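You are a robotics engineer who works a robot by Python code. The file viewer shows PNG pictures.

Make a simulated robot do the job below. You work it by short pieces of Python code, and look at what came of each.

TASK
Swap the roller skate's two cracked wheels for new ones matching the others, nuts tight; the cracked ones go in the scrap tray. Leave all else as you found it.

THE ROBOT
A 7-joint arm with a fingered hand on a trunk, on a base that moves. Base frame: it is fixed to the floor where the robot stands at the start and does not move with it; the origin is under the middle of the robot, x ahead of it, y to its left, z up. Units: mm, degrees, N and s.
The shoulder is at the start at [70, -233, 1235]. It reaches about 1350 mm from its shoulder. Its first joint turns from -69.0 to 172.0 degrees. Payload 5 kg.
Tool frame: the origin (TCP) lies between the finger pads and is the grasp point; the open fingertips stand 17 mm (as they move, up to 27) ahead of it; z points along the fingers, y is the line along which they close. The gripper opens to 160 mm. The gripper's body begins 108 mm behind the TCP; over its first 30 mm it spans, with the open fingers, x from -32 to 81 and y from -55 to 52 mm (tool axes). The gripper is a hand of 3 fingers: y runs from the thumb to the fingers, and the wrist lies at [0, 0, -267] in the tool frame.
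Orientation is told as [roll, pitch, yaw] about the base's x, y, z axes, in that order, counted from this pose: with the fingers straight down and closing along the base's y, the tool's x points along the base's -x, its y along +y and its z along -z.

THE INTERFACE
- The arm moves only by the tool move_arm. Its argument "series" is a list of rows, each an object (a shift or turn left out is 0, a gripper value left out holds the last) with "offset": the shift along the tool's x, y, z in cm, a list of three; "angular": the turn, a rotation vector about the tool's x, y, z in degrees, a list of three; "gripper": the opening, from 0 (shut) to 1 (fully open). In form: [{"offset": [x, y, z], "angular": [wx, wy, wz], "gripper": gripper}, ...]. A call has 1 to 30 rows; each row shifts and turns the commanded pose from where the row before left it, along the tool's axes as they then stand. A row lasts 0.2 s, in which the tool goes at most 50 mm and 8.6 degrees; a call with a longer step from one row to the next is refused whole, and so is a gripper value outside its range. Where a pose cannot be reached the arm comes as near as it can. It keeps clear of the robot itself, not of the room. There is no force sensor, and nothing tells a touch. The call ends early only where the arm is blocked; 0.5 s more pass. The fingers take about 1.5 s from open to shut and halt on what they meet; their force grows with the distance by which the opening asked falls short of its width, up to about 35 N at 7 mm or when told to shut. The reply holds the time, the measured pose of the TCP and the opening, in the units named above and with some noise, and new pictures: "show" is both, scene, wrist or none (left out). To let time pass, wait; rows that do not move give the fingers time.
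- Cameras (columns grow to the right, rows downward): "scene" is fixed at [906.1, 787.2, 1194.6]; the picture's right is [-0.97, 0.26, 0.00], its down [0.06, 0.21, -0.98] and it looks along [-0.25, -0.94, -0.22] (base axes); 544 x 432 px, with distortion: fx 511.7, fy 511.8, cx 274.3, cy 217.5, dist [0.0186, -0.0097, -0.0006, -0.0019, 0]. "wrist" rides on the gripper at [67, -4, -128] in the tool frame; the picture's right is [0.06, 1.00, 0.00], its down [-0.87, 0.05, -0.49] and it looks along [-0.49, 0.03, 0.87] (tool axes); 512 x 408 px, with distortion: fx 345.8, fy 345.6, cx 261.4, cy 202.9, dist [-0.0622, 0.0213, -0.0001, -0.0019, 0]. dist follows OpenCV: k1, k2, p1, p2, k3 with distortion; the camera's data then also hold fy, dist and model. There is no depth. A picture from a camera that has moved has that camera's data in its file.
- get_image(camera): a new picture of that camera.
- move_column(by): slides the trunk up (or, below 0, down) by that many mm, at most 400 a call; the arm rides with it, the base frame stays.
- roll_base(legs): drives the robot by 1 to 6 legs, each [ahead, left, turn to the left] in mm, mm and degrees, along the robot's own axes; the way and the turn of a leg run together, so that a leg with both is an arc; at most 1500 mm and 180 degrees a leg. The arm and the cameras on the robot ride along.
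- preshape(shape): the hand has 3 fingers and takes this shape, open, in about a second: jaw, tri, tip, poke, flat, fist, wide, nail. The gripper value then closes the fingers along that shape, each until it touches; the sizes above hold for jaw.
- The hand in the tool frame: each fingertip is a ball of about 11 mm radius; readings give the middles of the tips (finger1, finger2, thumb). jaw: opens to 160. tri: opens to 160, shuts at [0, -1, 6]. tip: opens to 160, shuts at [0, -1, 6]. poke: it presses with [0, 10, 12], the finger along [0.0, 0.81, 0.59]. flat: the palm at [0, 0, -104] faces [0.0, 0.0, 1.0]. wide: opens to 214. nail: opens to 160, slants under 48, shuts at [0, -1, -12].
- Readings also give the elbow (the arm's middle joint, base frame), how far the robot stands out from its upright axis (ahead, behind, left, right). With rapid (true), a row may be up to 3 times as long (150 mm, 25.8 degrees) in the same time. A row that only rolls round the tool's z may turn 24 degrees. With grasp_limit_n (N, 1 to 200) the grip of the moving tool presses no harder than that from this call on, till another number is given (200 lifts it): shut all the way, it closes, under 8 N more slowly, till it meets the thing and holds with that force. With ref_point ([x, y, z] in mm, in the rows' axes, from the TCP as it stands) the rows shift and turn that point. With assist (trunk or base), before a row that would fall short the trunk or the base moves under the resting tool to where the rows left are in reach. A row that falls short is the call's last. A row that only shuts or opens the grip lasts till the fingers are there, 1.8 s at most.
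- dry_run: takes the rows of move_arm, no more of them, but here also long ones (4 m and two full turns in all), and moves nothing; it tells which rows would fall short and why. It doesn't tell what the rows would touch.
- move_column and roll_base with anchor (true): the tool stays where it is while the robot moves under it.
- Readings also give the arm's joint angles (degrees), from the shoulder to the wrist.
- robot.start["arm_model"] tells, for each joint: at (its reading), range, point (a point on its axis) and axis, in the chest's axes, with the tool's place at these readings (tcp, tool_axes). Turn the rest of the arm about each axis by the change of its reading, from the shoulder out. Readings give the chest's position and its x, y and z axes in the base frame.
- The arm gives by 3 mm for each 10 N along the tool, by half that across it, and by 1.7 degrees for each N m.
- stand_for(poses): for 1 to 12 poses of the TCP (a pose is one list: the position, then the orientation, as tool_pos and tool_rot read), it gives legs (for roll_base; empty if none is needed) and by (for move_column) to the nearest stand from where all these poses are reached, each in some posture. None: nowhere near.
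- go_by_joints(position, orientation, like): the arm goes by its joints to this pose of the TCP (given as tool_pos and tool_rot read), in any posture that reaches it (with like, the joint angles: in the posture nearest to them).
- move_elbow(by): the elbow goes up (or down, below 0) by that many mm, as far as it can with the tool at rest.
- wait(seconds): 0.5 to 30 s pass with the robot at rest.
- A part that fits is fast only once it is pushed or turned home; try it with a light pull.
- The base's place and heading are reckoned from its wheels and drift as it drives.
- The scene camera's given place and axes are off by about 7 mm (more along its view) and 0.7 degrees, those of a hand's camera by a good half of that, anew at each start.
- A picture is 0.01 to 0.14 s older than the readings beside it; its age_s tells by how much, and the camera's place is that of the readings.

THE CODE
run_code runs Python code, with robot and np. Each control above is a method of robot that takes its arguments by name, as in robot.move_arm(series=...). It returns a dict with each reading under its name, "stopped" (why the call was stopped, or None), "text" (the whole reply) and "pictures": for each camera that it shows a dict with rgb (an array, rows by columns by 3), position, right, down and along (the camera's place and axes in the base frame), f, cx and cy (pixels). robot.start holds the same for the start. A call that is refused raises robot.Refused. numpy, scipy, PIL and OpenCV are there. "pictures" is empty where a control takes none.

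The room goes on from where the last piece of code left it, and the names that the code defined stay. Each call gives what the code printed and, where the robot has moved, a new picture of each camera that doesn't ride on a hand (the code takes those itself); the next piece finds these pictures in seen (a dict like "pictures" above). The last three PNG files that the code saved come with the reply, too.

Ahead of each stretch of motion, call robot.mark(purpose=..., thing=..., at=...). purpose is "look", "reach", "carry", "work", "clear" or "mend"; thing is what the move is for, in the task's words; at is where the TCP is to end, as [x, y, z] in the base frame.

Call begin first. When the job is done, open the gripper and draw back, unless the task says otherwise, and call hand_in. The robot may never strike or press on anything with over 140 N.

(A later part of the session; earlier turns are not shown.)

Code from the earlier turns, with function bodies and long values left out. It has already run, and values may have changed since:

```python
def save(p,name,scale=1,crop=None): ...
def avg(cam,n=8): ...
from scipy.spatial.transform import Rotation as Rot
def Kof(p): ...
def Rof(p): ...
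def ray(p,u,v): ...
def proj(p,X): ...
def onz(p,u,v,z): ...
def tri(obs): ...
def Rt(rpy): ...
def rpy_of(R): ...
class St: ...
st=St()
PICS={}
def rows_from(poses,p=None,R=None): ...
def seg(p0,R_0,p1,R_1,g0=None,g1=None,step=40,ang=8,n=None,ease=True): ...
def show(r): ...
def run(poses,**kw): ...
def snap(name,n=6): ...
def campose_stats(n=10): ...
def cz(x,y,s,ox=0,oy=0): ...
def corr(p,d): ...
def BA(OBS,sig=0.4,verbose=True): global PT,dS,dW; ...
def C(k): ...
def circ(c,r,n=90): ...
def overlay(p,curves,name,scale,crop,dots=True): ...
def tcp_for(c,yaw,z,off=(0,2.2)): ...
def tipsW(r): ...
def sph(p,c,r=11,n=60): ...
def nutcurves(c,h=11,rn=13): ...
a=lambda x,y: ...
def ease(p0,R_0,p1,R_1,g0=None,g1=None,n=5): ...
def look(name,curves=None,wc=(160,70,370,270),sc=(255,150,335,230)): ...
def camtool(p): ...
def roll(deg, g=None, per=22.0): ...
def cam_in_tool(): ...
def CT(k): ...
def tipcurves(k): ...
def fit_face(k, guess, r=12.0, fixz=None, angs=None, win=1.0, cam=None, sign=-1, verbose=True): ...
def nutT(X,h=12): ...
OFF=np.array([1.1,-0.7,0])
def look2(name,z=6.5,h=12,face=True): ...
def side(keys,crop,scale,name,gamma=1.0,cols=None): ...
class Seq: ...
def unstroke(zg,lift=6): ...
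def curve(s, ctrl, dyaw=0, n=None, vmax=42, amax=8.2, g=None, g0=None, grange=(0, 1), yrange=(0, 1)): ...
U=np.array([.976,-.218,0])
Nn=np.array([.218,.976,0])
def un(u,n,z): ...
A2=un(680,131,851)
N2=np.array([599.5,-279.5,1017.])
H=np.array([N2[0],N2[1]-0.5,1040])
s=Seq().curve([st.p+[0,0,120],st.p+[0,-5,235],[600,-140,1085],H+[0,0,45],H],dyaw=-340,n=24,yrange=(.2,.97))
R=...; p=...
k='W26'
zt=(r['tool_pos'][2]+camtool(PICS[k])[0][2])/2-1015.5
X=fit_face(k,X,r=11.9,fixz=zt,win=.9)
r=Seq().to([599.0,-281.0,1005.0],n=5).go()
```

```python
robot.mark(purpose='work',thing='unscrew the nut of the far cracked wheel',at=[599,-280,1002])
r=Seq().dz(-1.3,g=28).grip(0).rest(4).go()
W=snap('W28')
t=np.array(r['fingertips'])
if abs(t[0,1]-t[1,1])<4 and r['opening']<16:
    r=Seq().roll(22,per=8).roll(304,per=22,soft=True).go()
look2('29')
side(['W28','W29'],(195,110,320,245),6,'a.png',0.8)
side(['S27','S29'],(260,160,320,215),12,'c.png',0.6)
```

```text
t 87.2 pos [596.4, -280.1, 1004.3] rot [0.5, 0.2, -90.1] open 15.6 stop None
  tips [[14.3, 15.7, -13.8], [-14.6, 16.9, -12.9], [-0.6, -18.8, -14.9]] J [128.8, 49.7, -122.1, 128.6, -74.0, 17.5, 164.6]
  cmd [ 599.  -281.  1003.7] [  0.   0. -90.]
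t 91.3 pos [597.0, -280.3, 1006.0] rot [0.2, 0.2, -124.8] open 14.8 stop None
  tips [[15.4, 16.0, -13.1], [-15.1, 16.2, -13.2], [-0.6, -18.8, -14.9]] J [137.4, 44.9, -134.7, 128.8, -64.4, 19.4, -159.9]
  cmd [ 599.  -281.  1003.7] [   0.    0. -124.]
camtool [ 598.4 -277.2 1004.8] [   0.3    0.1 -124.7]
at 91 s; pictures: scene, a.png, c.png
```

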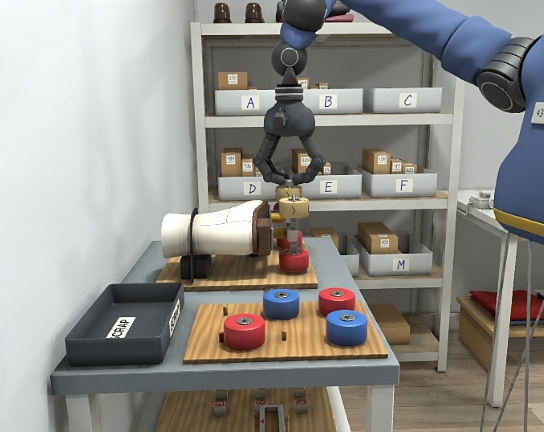

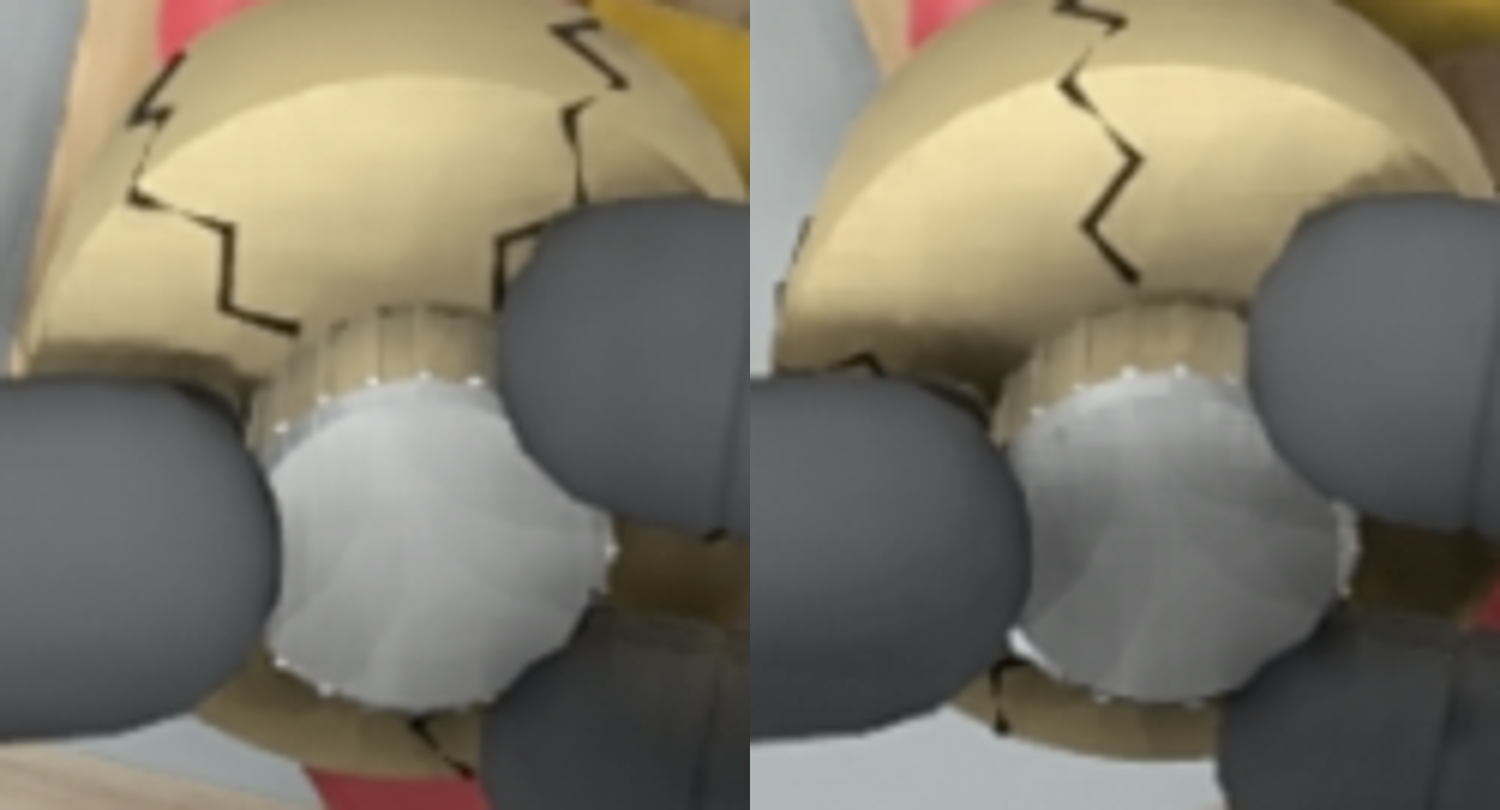

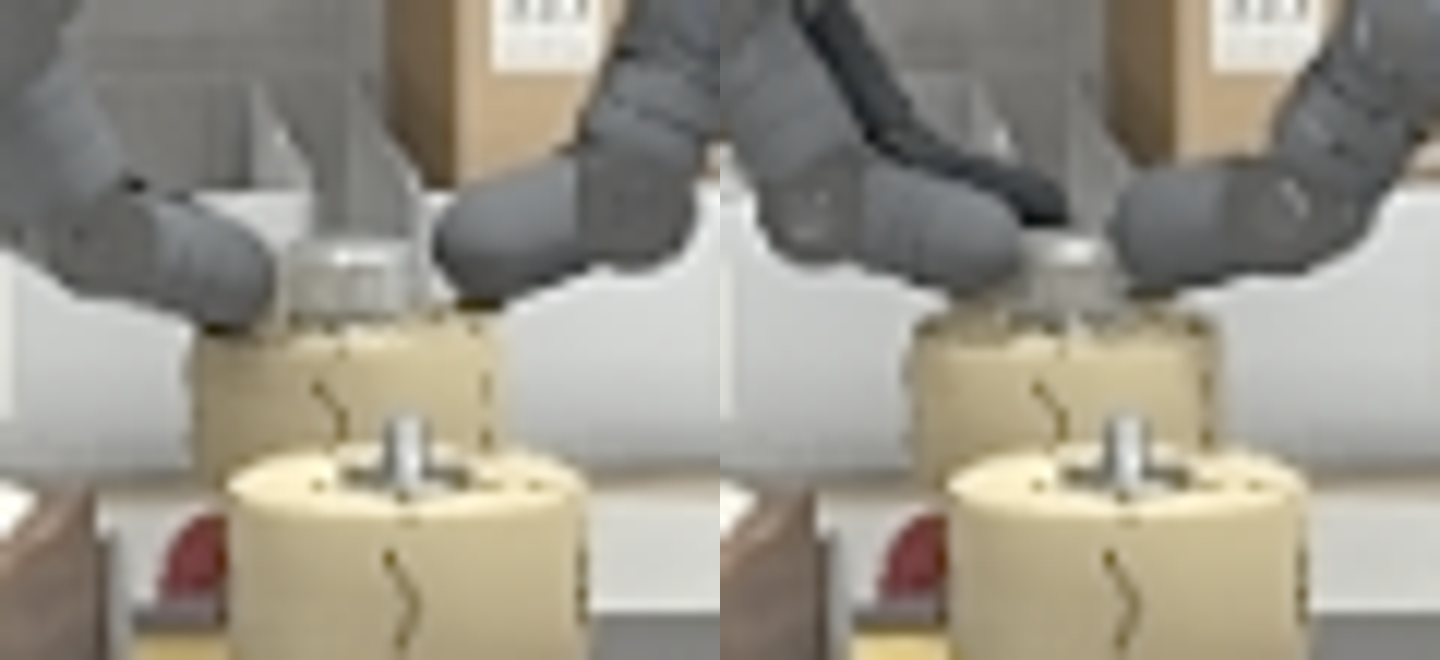

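```python
def unstroke(zg,lift=6,name=None):
    r=Seq().grip(33).to([st.p[0],st.p[1],zg],n=1).roll(-326).grip(0).rest(3).go()
    t=np.array(r['fingertips'])
    if abs(t[0,1]-t[1,1])<5 and r['opening']<19:
        if name: snap(name)
        s=Seq()
        if lift: s.dz(lift)
        s.roll(326,per=22,soft=True).go(); return True
    print('grip doubtful'); return False
ok=unstroke(1005.3,0,'W30')
if ok: ok=unstroke(1005.8,0,'W31')
look2('32')
side(['W31' if 'W31' in PICS else 'W29','W32'],(195,110,320,245),6,'a.png',0.8)
side(['S29','S32'],(260,160,320,215),12,'c.png',0.6)
```

```text
t 98.7 pos [598.7, -281.1, 1006.2] rot [0.4, 0.1, -90.4] open 10.8 stop None
  tips [[15.2, 13.9, -10.5], [-14.6, 14.2, -10.3], [0.9, -21.6, -14.5]] J [128.1, 50.0, -120.8, 128.3, -75.1, 17.7, 164.7]
  cmd [ 599.  -281.  1005.3] [  0.   0. -90.]
t 102.5 pos [599.0, -281.5, 1006.2] rot [0.2, 0.2, -124.7] open 10.9 stop None
  tips [[15.2, 13.9, -10.5], [-14.9, 15.1, -11.1], [0.9, -21.6, -14.5]] J [136.9, 45.4, -133.6, 128.7, -65.4, 19.3, -160.2]
  cmd [ 599.  -281.  1005.3] [   0.    0. -124.]
t 109.6 pos [598.2, -281.1, 1005.9] rot [0.2, 0.0, -90.6] open 12.1 stop None
  tips [[15.2, 14.6, -11.7], [-14.9, 14.0, -12.2], [0.9, -21.6, -14.5]] J [127.5, 50.2, -120.1, 128.4, -75.6, 17.5, 164.8]
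  cmd [ 599.  -281.  1005.8] [  0.   0. -90.]
t 113.3 pos [599.4, -280.8, 1007.5] rot [0.6, 0.2, -124.2] open 11.4 stop None
  tips [[15.7, 14.9, -11.3], [-14.9, 14.0, -12.2], [0.9, -21.6, -14.5]] J [135.6, 46.4, -131.3, 128.9, -67.3, 18.8, -160.6]
  cmd [ 599.  -281.  1005.8] [   0.    0. -124.]
camtool [ 598.9 -279.3 1006.5] [   0.6    0.2 -124.3]
at 113 s; pictures: scene, a.png, c.png
```

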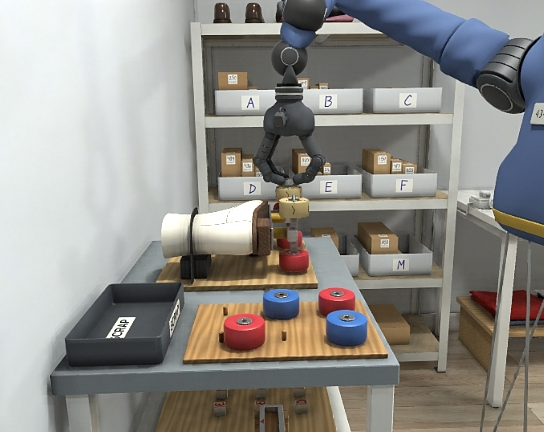

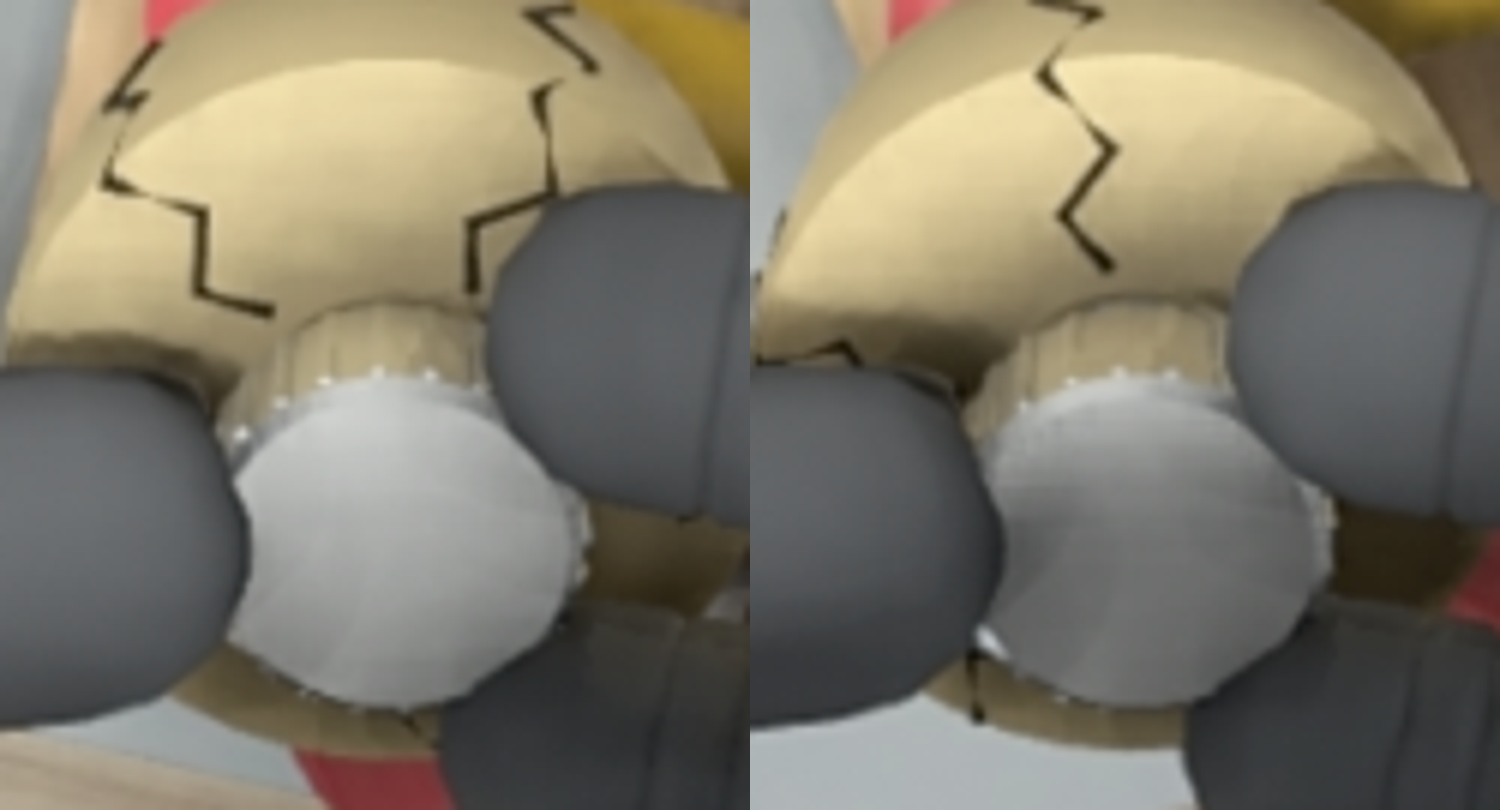

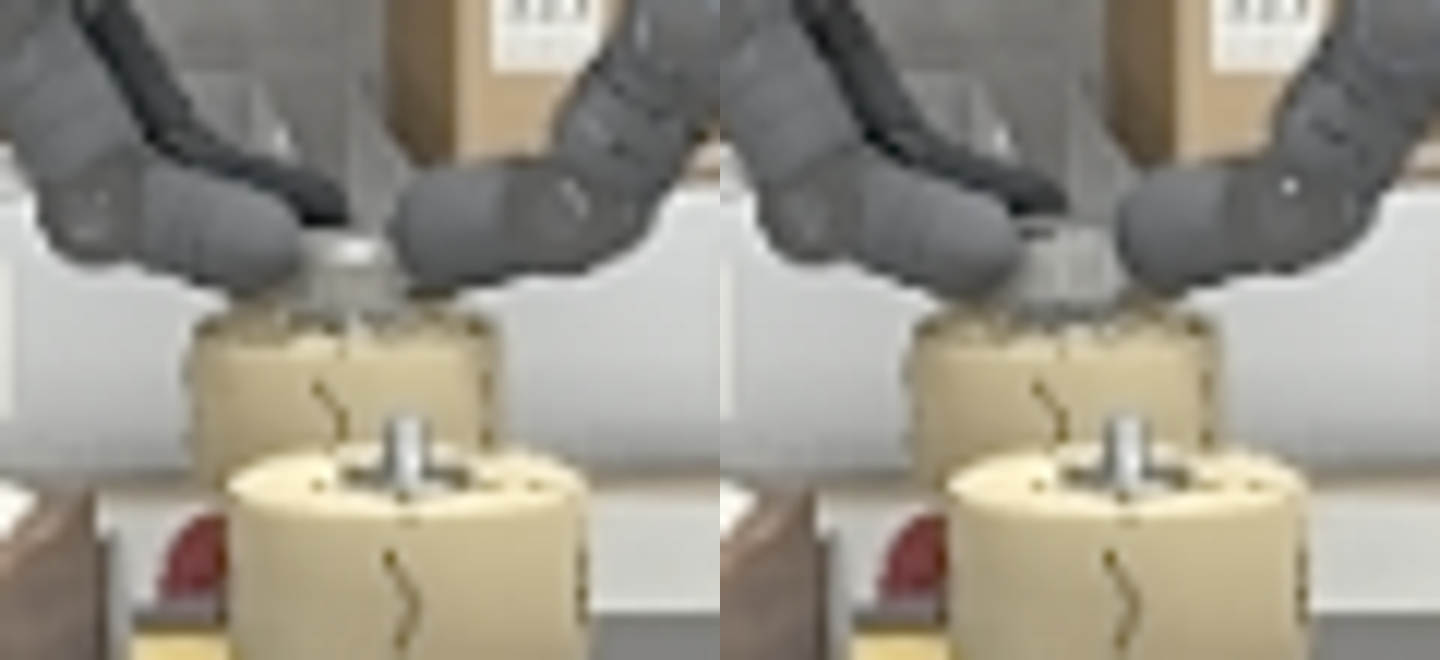

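```python
ok=unstroke(1006.3,5,'W33')
print('deficit',st.p[2]-st.last['tool_pos'][2])
S=avg('scene',10);PICS['S34']=S; snap('W34')
side(['S32','S34'],(260,160,320,215),12,'c.png',0.6)
side(['W33','W34'],(195,110,320,245),6,'a.png',0.8)
```

```text
t 120.1 pos [597.7, -280.7, 1005.1] rot [-0.1, 0.2, -90.8] open 9.6 stop None
  tips [[15.0, 12.0, -12.3], [-15.2, 12.8, -12.3], [0.9, -21.6, -14.5]] J [127.7, 50.0, -120.3, 128.1, -75.5, 18.1, 164.8]
  cmd [ 599.  -281.  1006.3] [  0.   0. -90.]
t 124.0 pos [598.5, -280.2, 1008.1] rot [-0.2, 0.1, -124.5] open 8.0 stop None
  tips [[14.9, 10.7, -11.2], [-13.9, 13.1, -11.8], [-0.8, -19.0, -13.8]] J [135.7, 46.3, -131.5, 128.5, -67.1, 19.7, -160.6]
  cmd [ 599.  -281.  1011.3] [   0.    0. -124.]
deficit 3.199999999999932
at 124 s; pictures: scene, c.png, a.png
```

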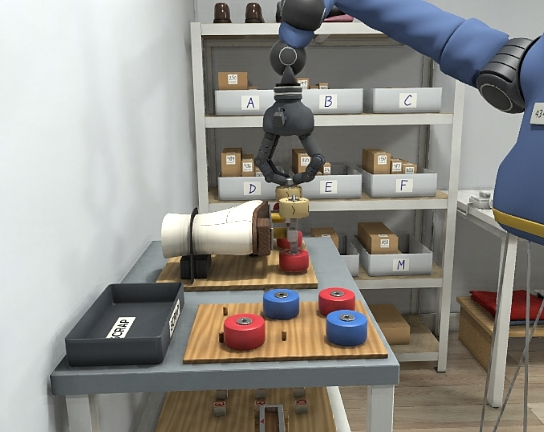

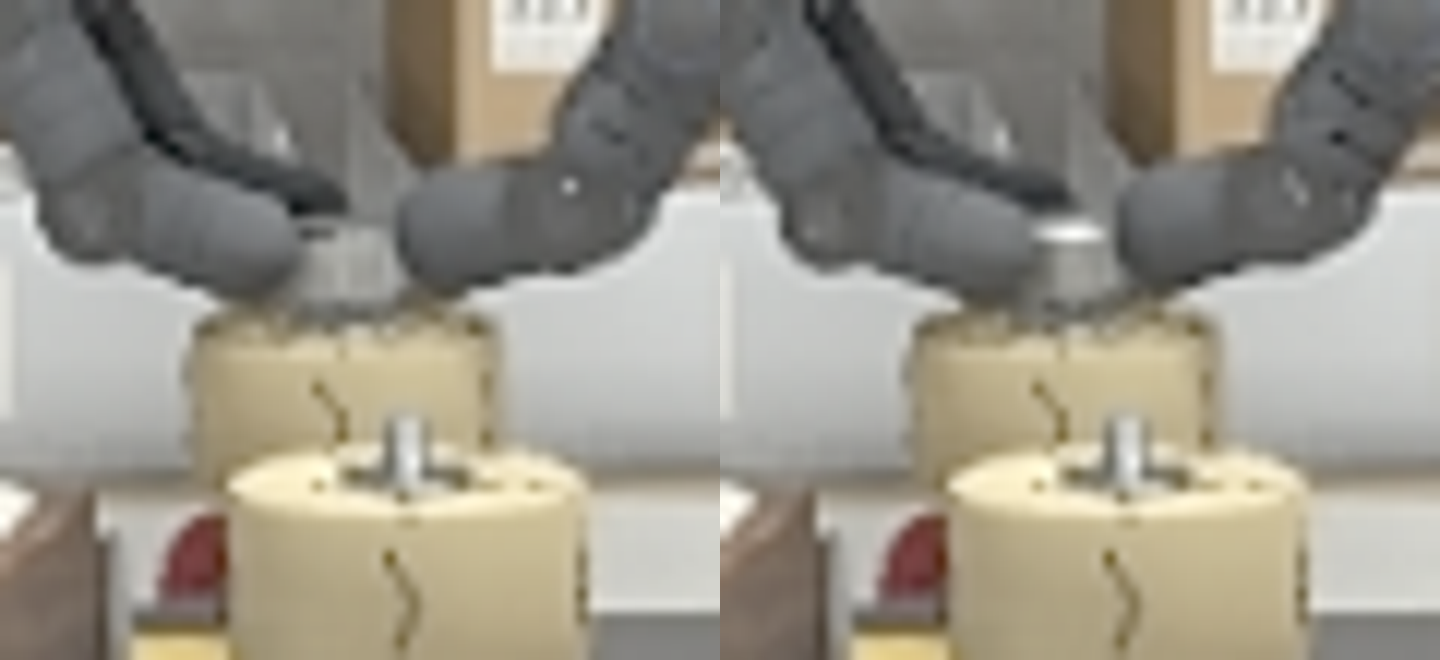

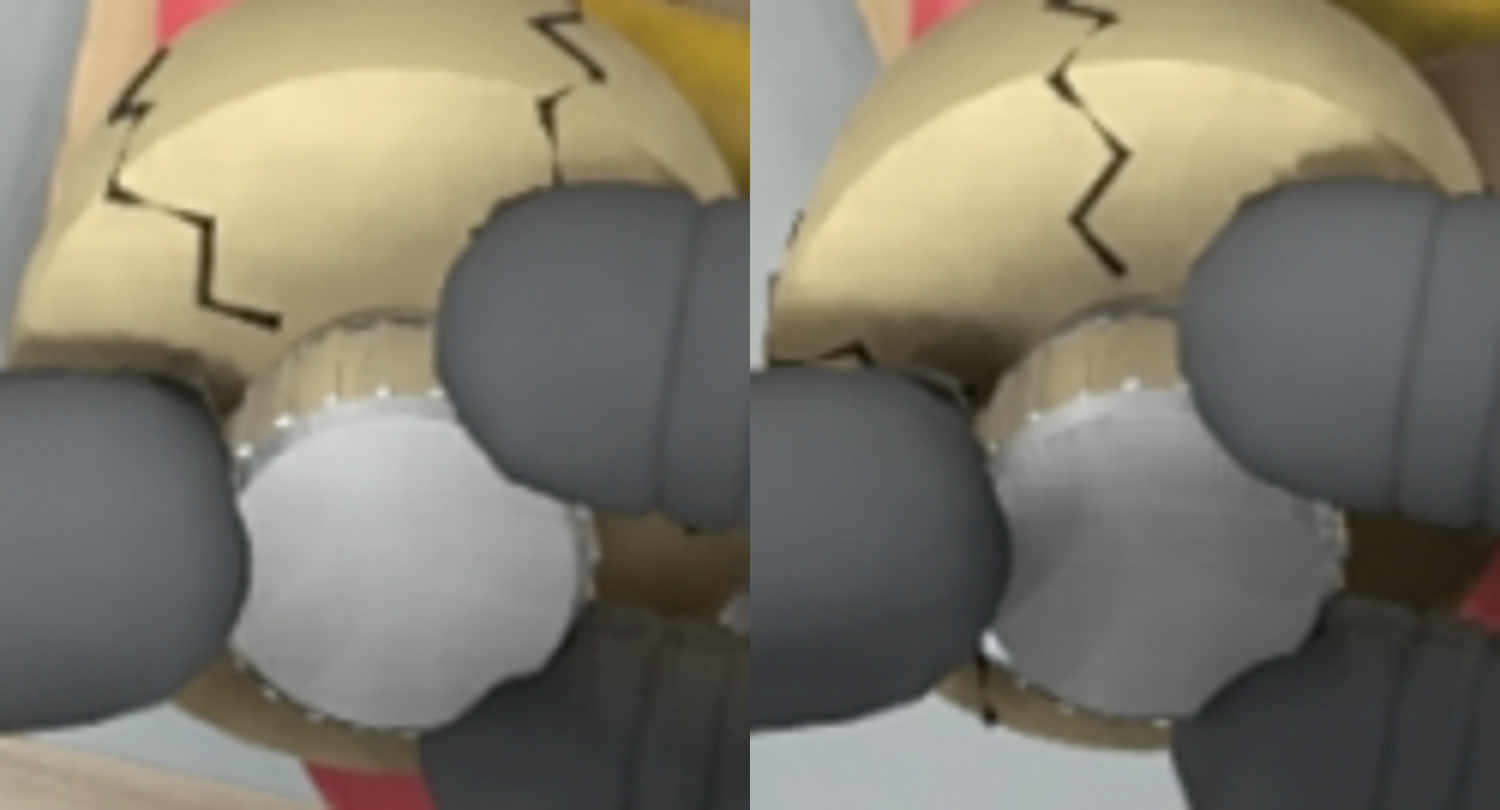

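```python
ok=unstroke(1008.3,7,'W35')
print('deficit',st.p[2]-st.last['tool_pos'][2])
S=avg('scene',10);PICS['S36']=S; snap('W36')
side(['S34','S36'],(260,160,320,215),12,'c.png',0.6)
side(['W35','W36'],(195,110,320,245),6,'a.png',0.8)
```

```text
t 130.9 pos [599.2, -280.8, 1007.4] rot [0.4, 0.1, -90.8] open 12.0 stop None
  tips [[15.7, 15.9, -12.0], [-15.3, 14.4, -11.3], [-0.9, -20.9, -14.1]] J [127.4, 50.4, -119.6, 128.4, -76.1, 17.6, 164.9]
  cmd [ 599.  -281.  1008.3] [  0.   0. -90.]
t 134.8 pos [597.0, -281.0, 1013.5] rot [-0.3, 0.0, -124.5] open 10.5 stop None
  tips [[15.3, 16.3, -11.6], [-14.6, 13.0, -11.3], [-0.1, -18.8, -15.1]] J [136.2, 46.4, -131.3, 128.4, -67.6, 20.5, -160.8]
  cmd [ 599.  -281.  1015.3] [   0.    0. -124.]
deficit 1.7999999999999545
at 135 s; pictures: scene, c.png, a.png
```

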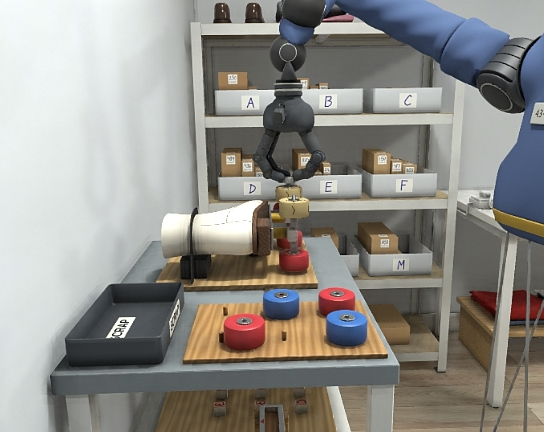

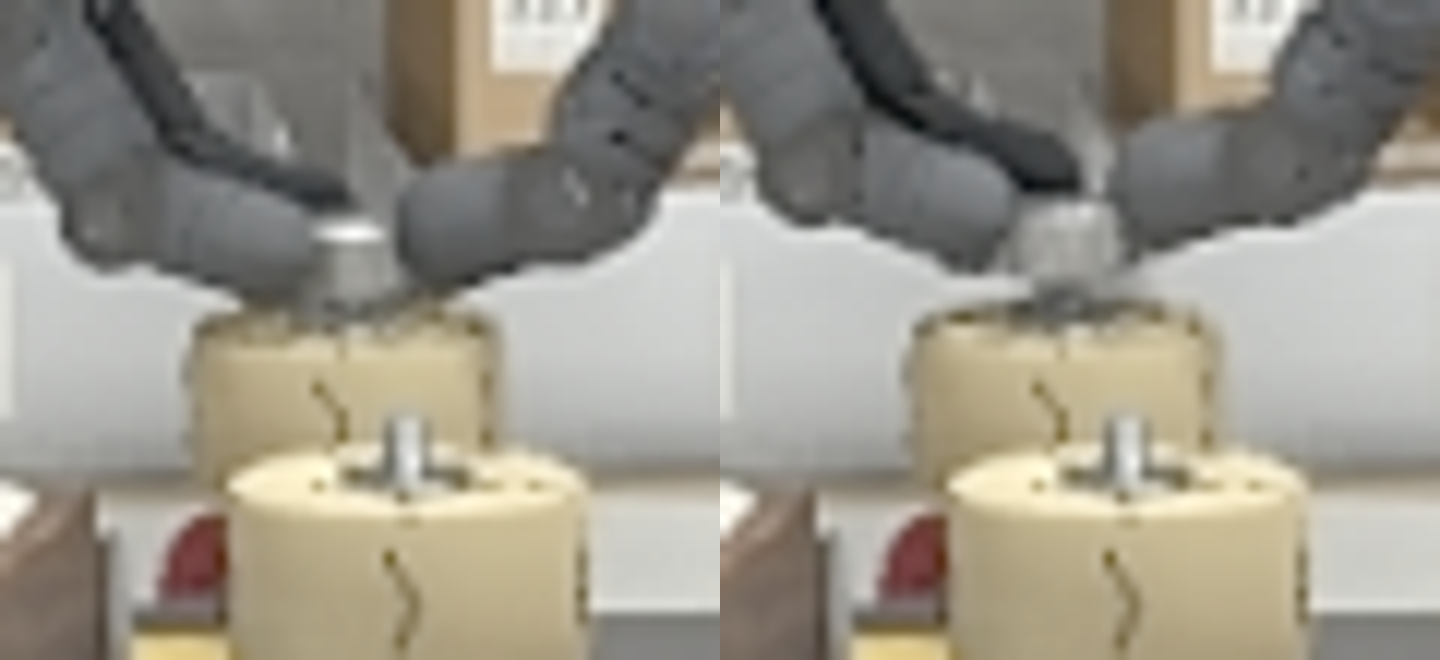

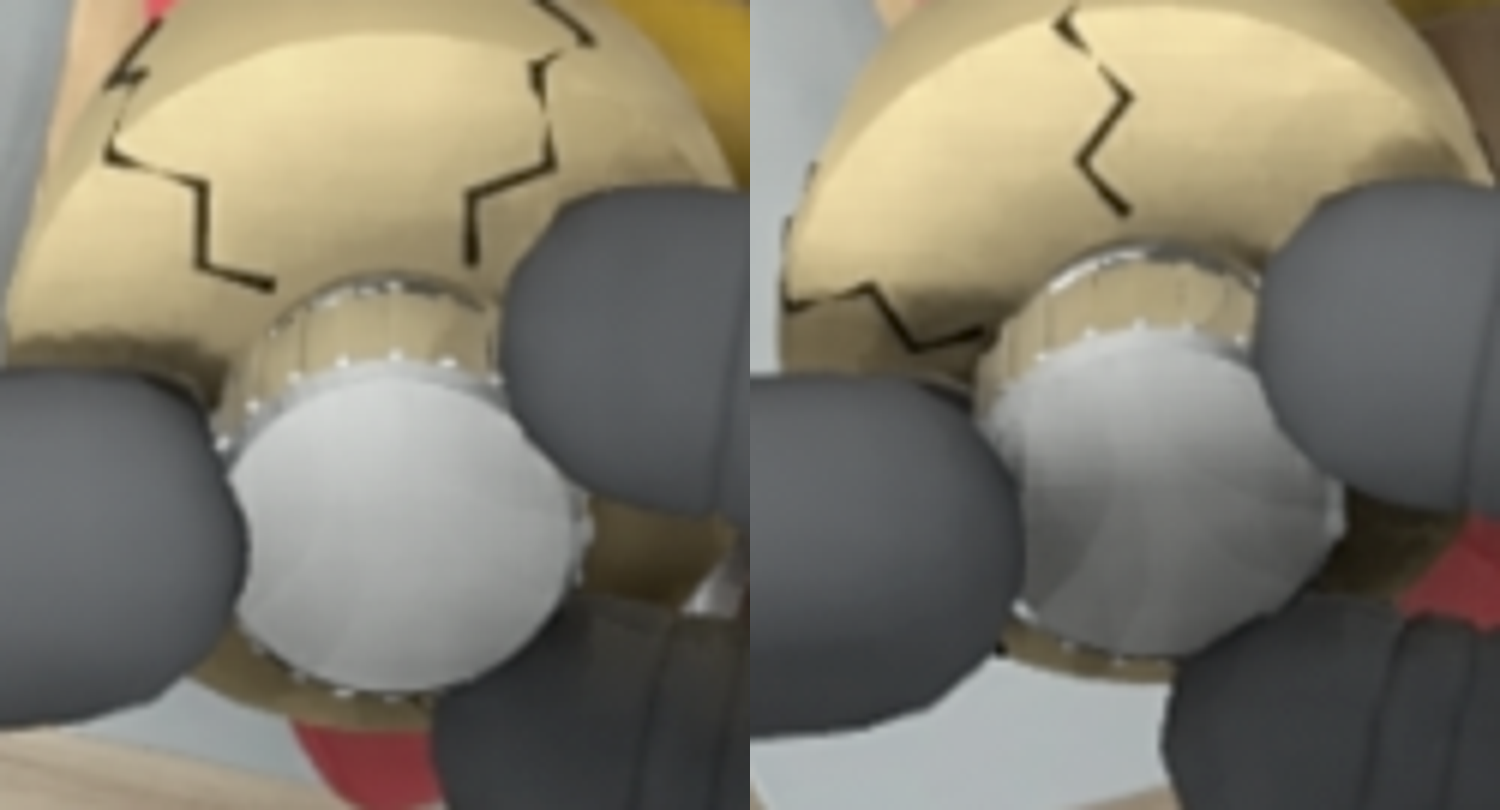

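```python
robot.mark(purpose='carry',thing='far nut, to rest on the bench',at=A2.round().tolist())
r=Seq().dz(10,n=3).go()
S=avg('scene',10);PICS['S37']=S; snap('W37')
side(['S36','S37'],(260,150,320,205),12,'c.png',0.6)
side(['W36','W37'],(195,110,320,245),6,'a.png',0.8)
```

```text
t 135.8 pos [598.6, -280.9, 1024.7] rot [-0.3, 0.0, -124.8] open 11.1 stop None
  tips [[15.3, 16.3, -11.6], [-14.3, 11.3, -12.5], [-0.7, -19.6, -14.3]] J [136.9, 46.3, -130.8, 128.0, -68.2, 21.6, -160.6]
  cmd [ 599.  -281.  1025.3] [   0.    0. -124.]
at 136 s; pictures: scene, c.png, a.png
```

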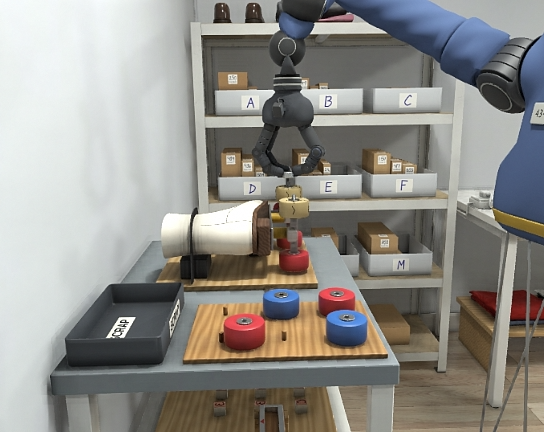

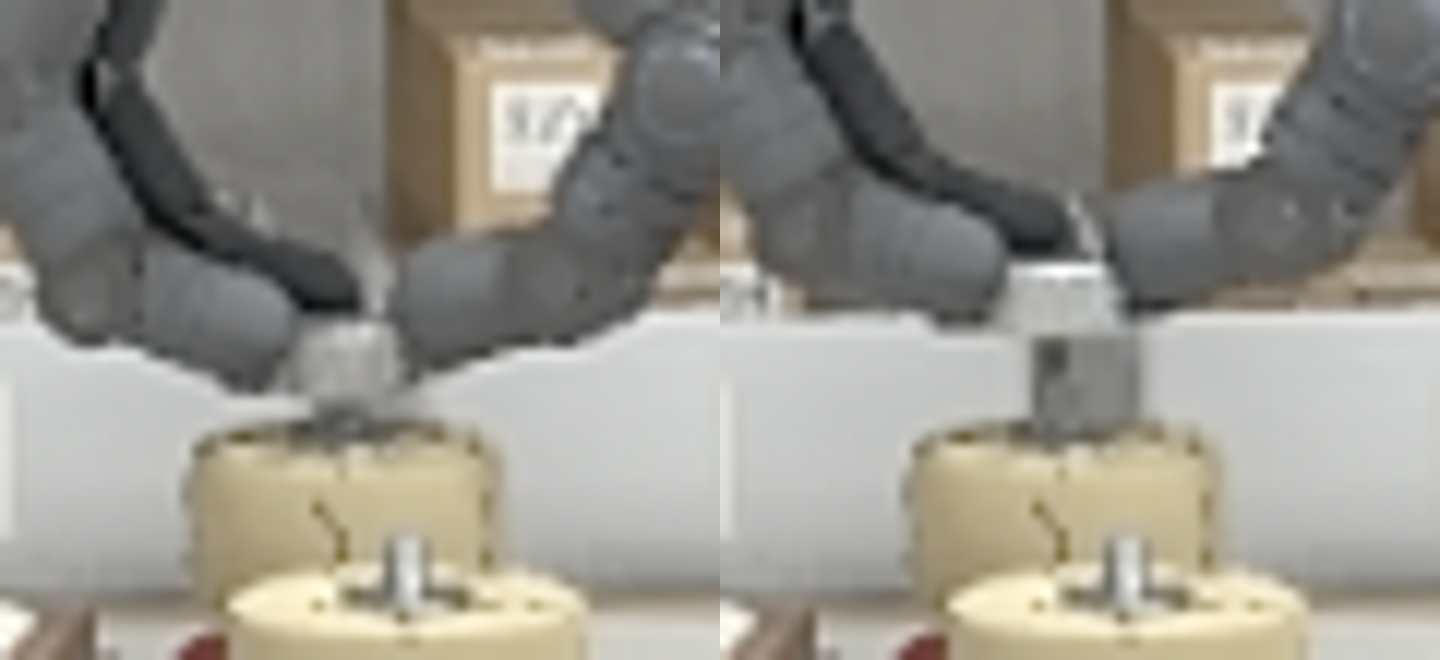

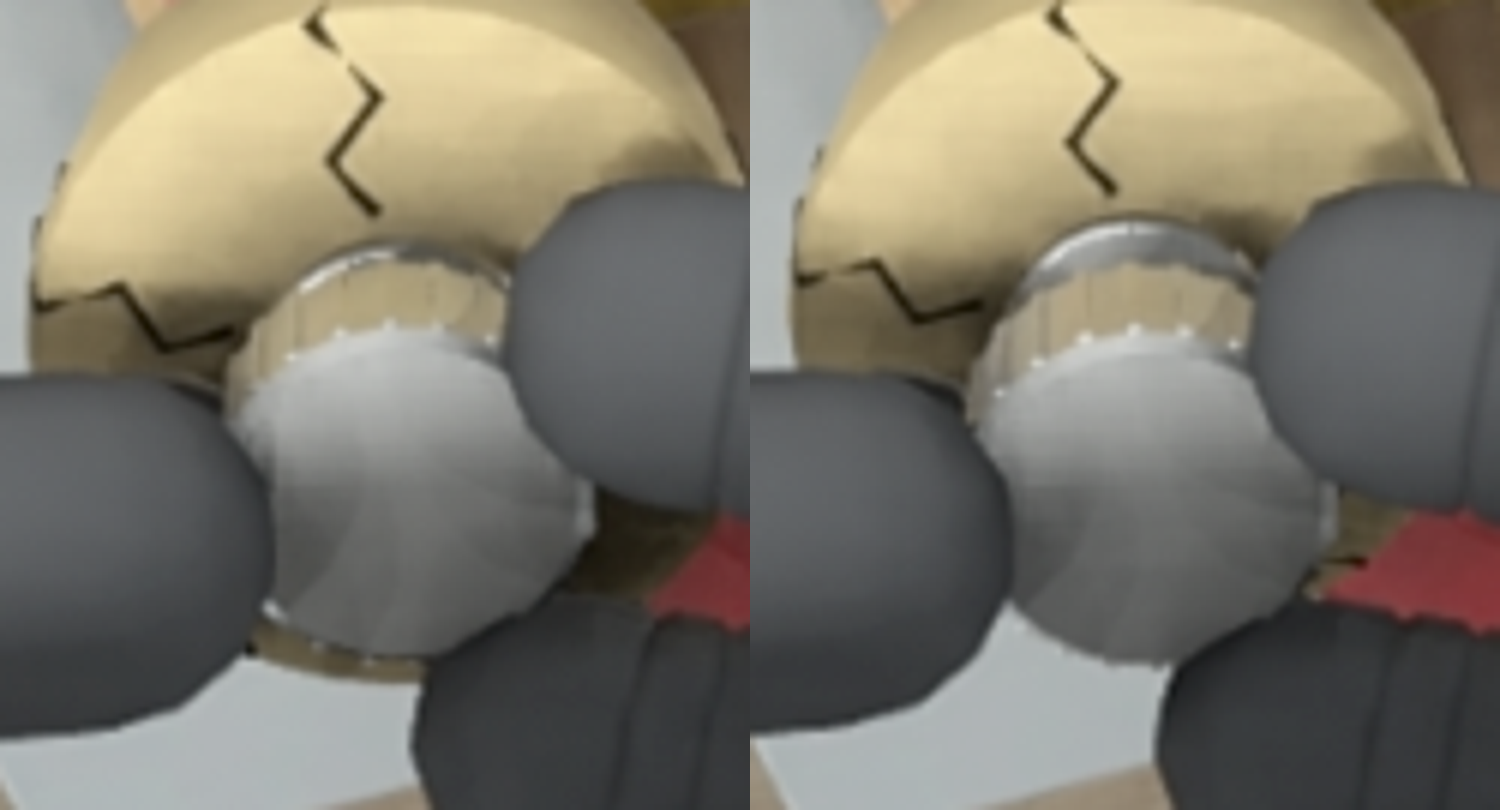

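```python
def UN(X): return np.array([X@U,X@Nn,X[2]])
c=C('W2')
for px,z in [((410,0),853),((35,395),853),((729,6),861.5),((211,467),861.5)]: print(UN(onz(c,*cz(*px,2.5),z)))
c=C('W24')
for px,z in [((248,10),853),((468,890),853),((677,600),861.5),((677,890),861.5)]: print(UN(onz(c,*cz(*px,2.2),z)))
A2=un(566,-62,851); print(A2)
s=Seq().curve([st.p+[0,0,28],[545,-215,1075],A2+[-12,3,190],A2+[0,0,90],A2+[0,0,20]],dyaw=-248.6,n=19,yrange=(0.0,.72))
p=st.p.copy();R=st.R.copy()
for q in s.rows:
    p=p+R@np.array(q['offset'])*10;R=R@Rot.from_rotvec(q['angular'],degrees=True).as_matrix(); print(UN(p),rpy_of(R)[2].round(0))
print(max(np.linalg.norm(q['angular']) for q in s.rows))
print(robot.dry_run(series=s.rows)['text'])
```

```text
[533.1  -6.2 853. ]
[ 533.6 -254.7  853. ]
[607.6  83.7 861.5]
[ 608.2 -213.9  861.5]
[532.6 202.2 853. ]
[533.  -68.7 853. ]
[606.3  68.7 861.5]
[606.2 -59.3 861.5]
[ 538.9 -183.9  851. ]
[ 645.8 -143.6 1027.6] -128.0
[ 644.6 -142.7 1034.2] -138.0
[ 639.9 -138.9 1043.8] -156.0
[ 629.9 -131.  1053.1] -179.0
[ 615.  -119.  1060.2] 156.0
[ 598.6 -105.4 1063.6] 132.0
[ 582.3  -91.3 1062.9] 108.0
[ 568.5  -77.8 1053.9] 84.0
[ 562.1  -69.5 1035.3] 59.0
[ 560.8  -65.6 1014.1] 35.0
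[561.4 -63.7 992.5] 13.0
[562.5 -62.8 971. ] -3.0
[563.7 -62.3 949.4] -11.0
[564.8 -62.1 927.8] -13.0
[565.5 -62.  907.4] -13.0
[565.9 -62.  891.5] -13.0
[566.  -62.  880.1] -13.0
[566.1 -62.  873.3] -13.0
[566.1 -62.  871. ] -13.0
24.230019493177416
every row is in reach
fingertips at the last pose, as now bent (base frame): [[529.0, -163.0, 882.0], [557.0, -174.0, 883.0], [535.0, -202.0, 885.0]]
at 136 s; pictures: scene
```

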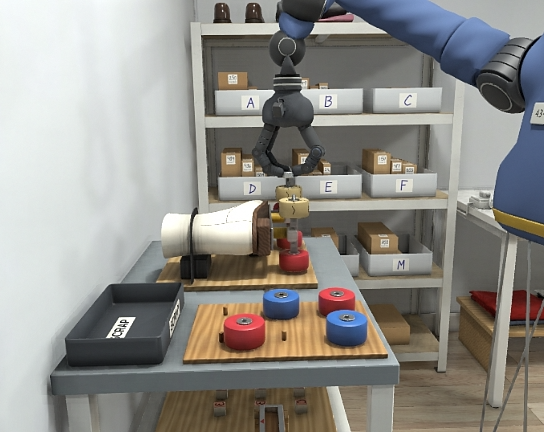

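```python
A2=un(569,-64,851)
s=Seq().curve([st.p+[0,0,28],[545,-215,1075],A2+[-12,3,190],A2+[0,0,90],A2+[0,0,0]],dyaw=-248.6,n=21,yrange=(0.0,.66))
print(max(np.linalg.norm(q['angular']) for q in s.rows))
robot.mark(purpose='carry',thing='far nut, to rest on the bench',at=A2.round().tolist())
s.dz(-1.5)
r=s.go(rapid=True)
look2('38')
side(['W38'],(0,0,512,408),2.2,'a.png',0.8)
side(['S38'],(255,180,395,300),7,'c.png',0.7)
```

```text
23.915343915343946
t 141.1 pos [542.2, -184.4, 851.1] rot [0.4, -0.1, -13.5] open 12.4 stop None
  tips [[15.3, 14.8, -12.9], [-15.3, 11.2, -13.2], [-0.1, -21.0, -13.6]] J [112.3, 40.0, -122.1, 134.4, -65.9, 0.1, 103.2]
  cmd [ 541.4 -186.5  849.5] [  0.    0.  -12.6]
camtool [ 541.4 -184.1  850. ] [  0.3  -0.2 -13.6]
at 141 s; pictures: scene, a.png, c.png
```

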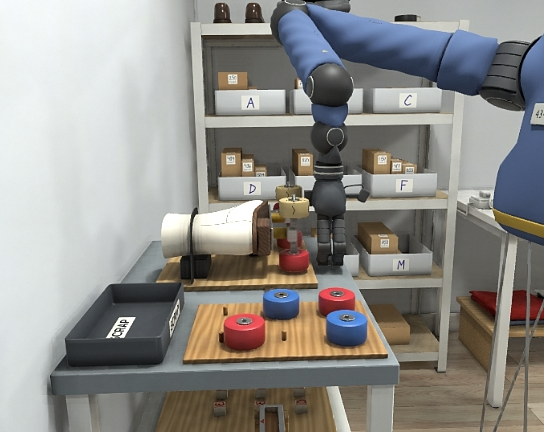

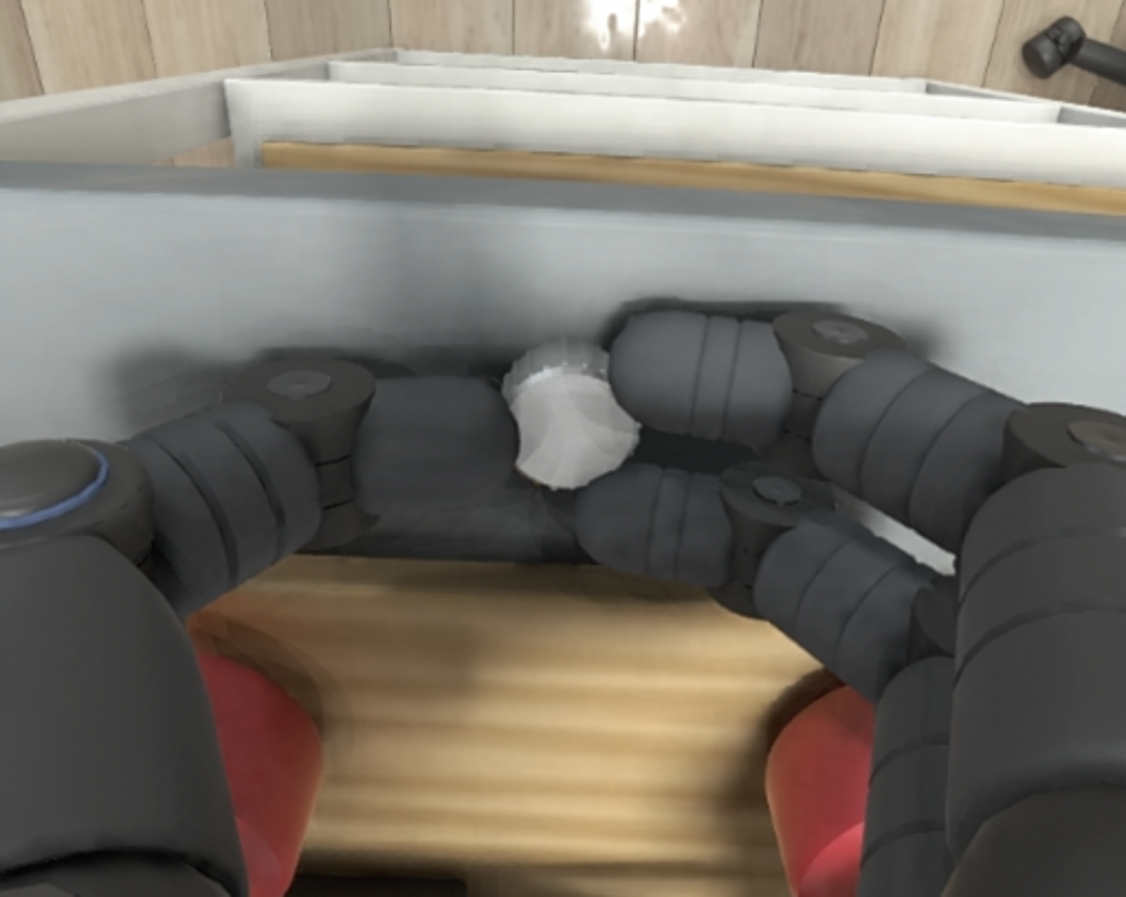

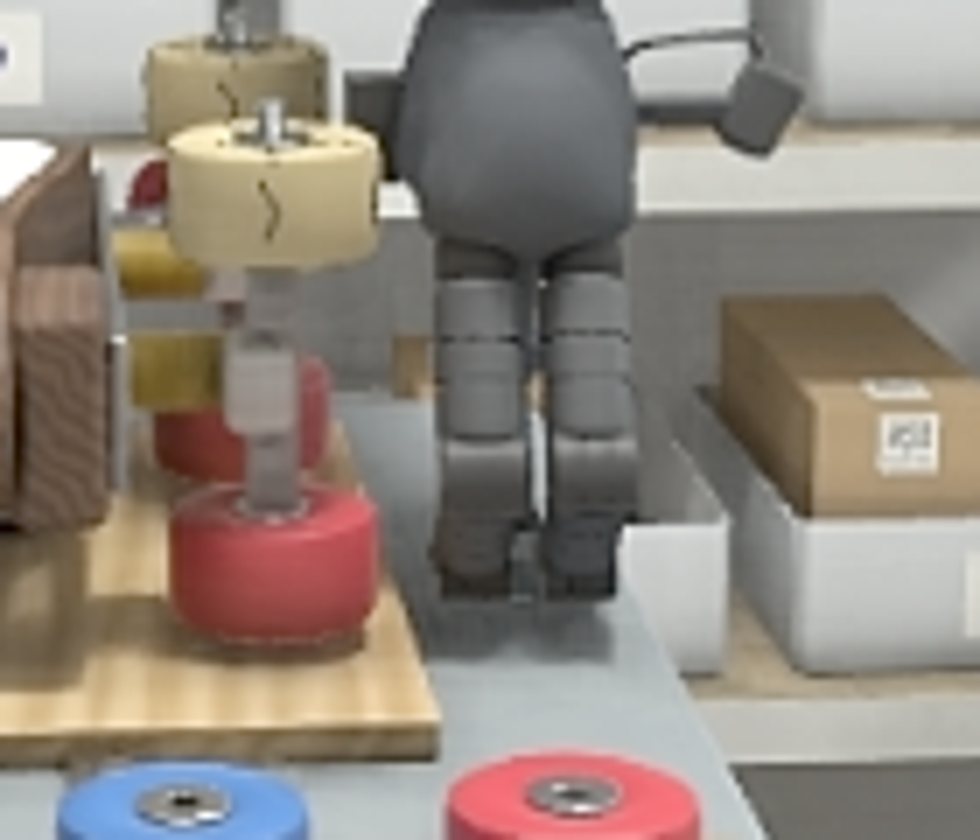

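```python
robot.mark(purpose='clear',thing='far nut',at=[541,-186,850])
r=Seq().grip(33).go()
snap('W39'); side(['W25','W39'],(185,110,330,255),5,'a.png',0.8)
side(['W1'],(240,225,405,330),8,'b.png',0.6)
side(['S0'],(45,270,200,380),8,'c.png',0.6)
```

```text
t 142.7 pos [541.9, -186.3, 849.6] rot [0.2, 0.0, -13.5] open 34.5 stop None
  tips [[15.2, 27.0, -12.1], [-14.8, 28.0, -12.6], [-0.3, -31.7, -12.9]] J [112.2, 40.0, -122.2, 134.3, -65.9, 0.1, 103.1]
  cmd [ 541.4 -186.5  849.5] [  0.    0.  -12.6]
at 143 s; pictures: scene, a.png, b.png, c.png
```

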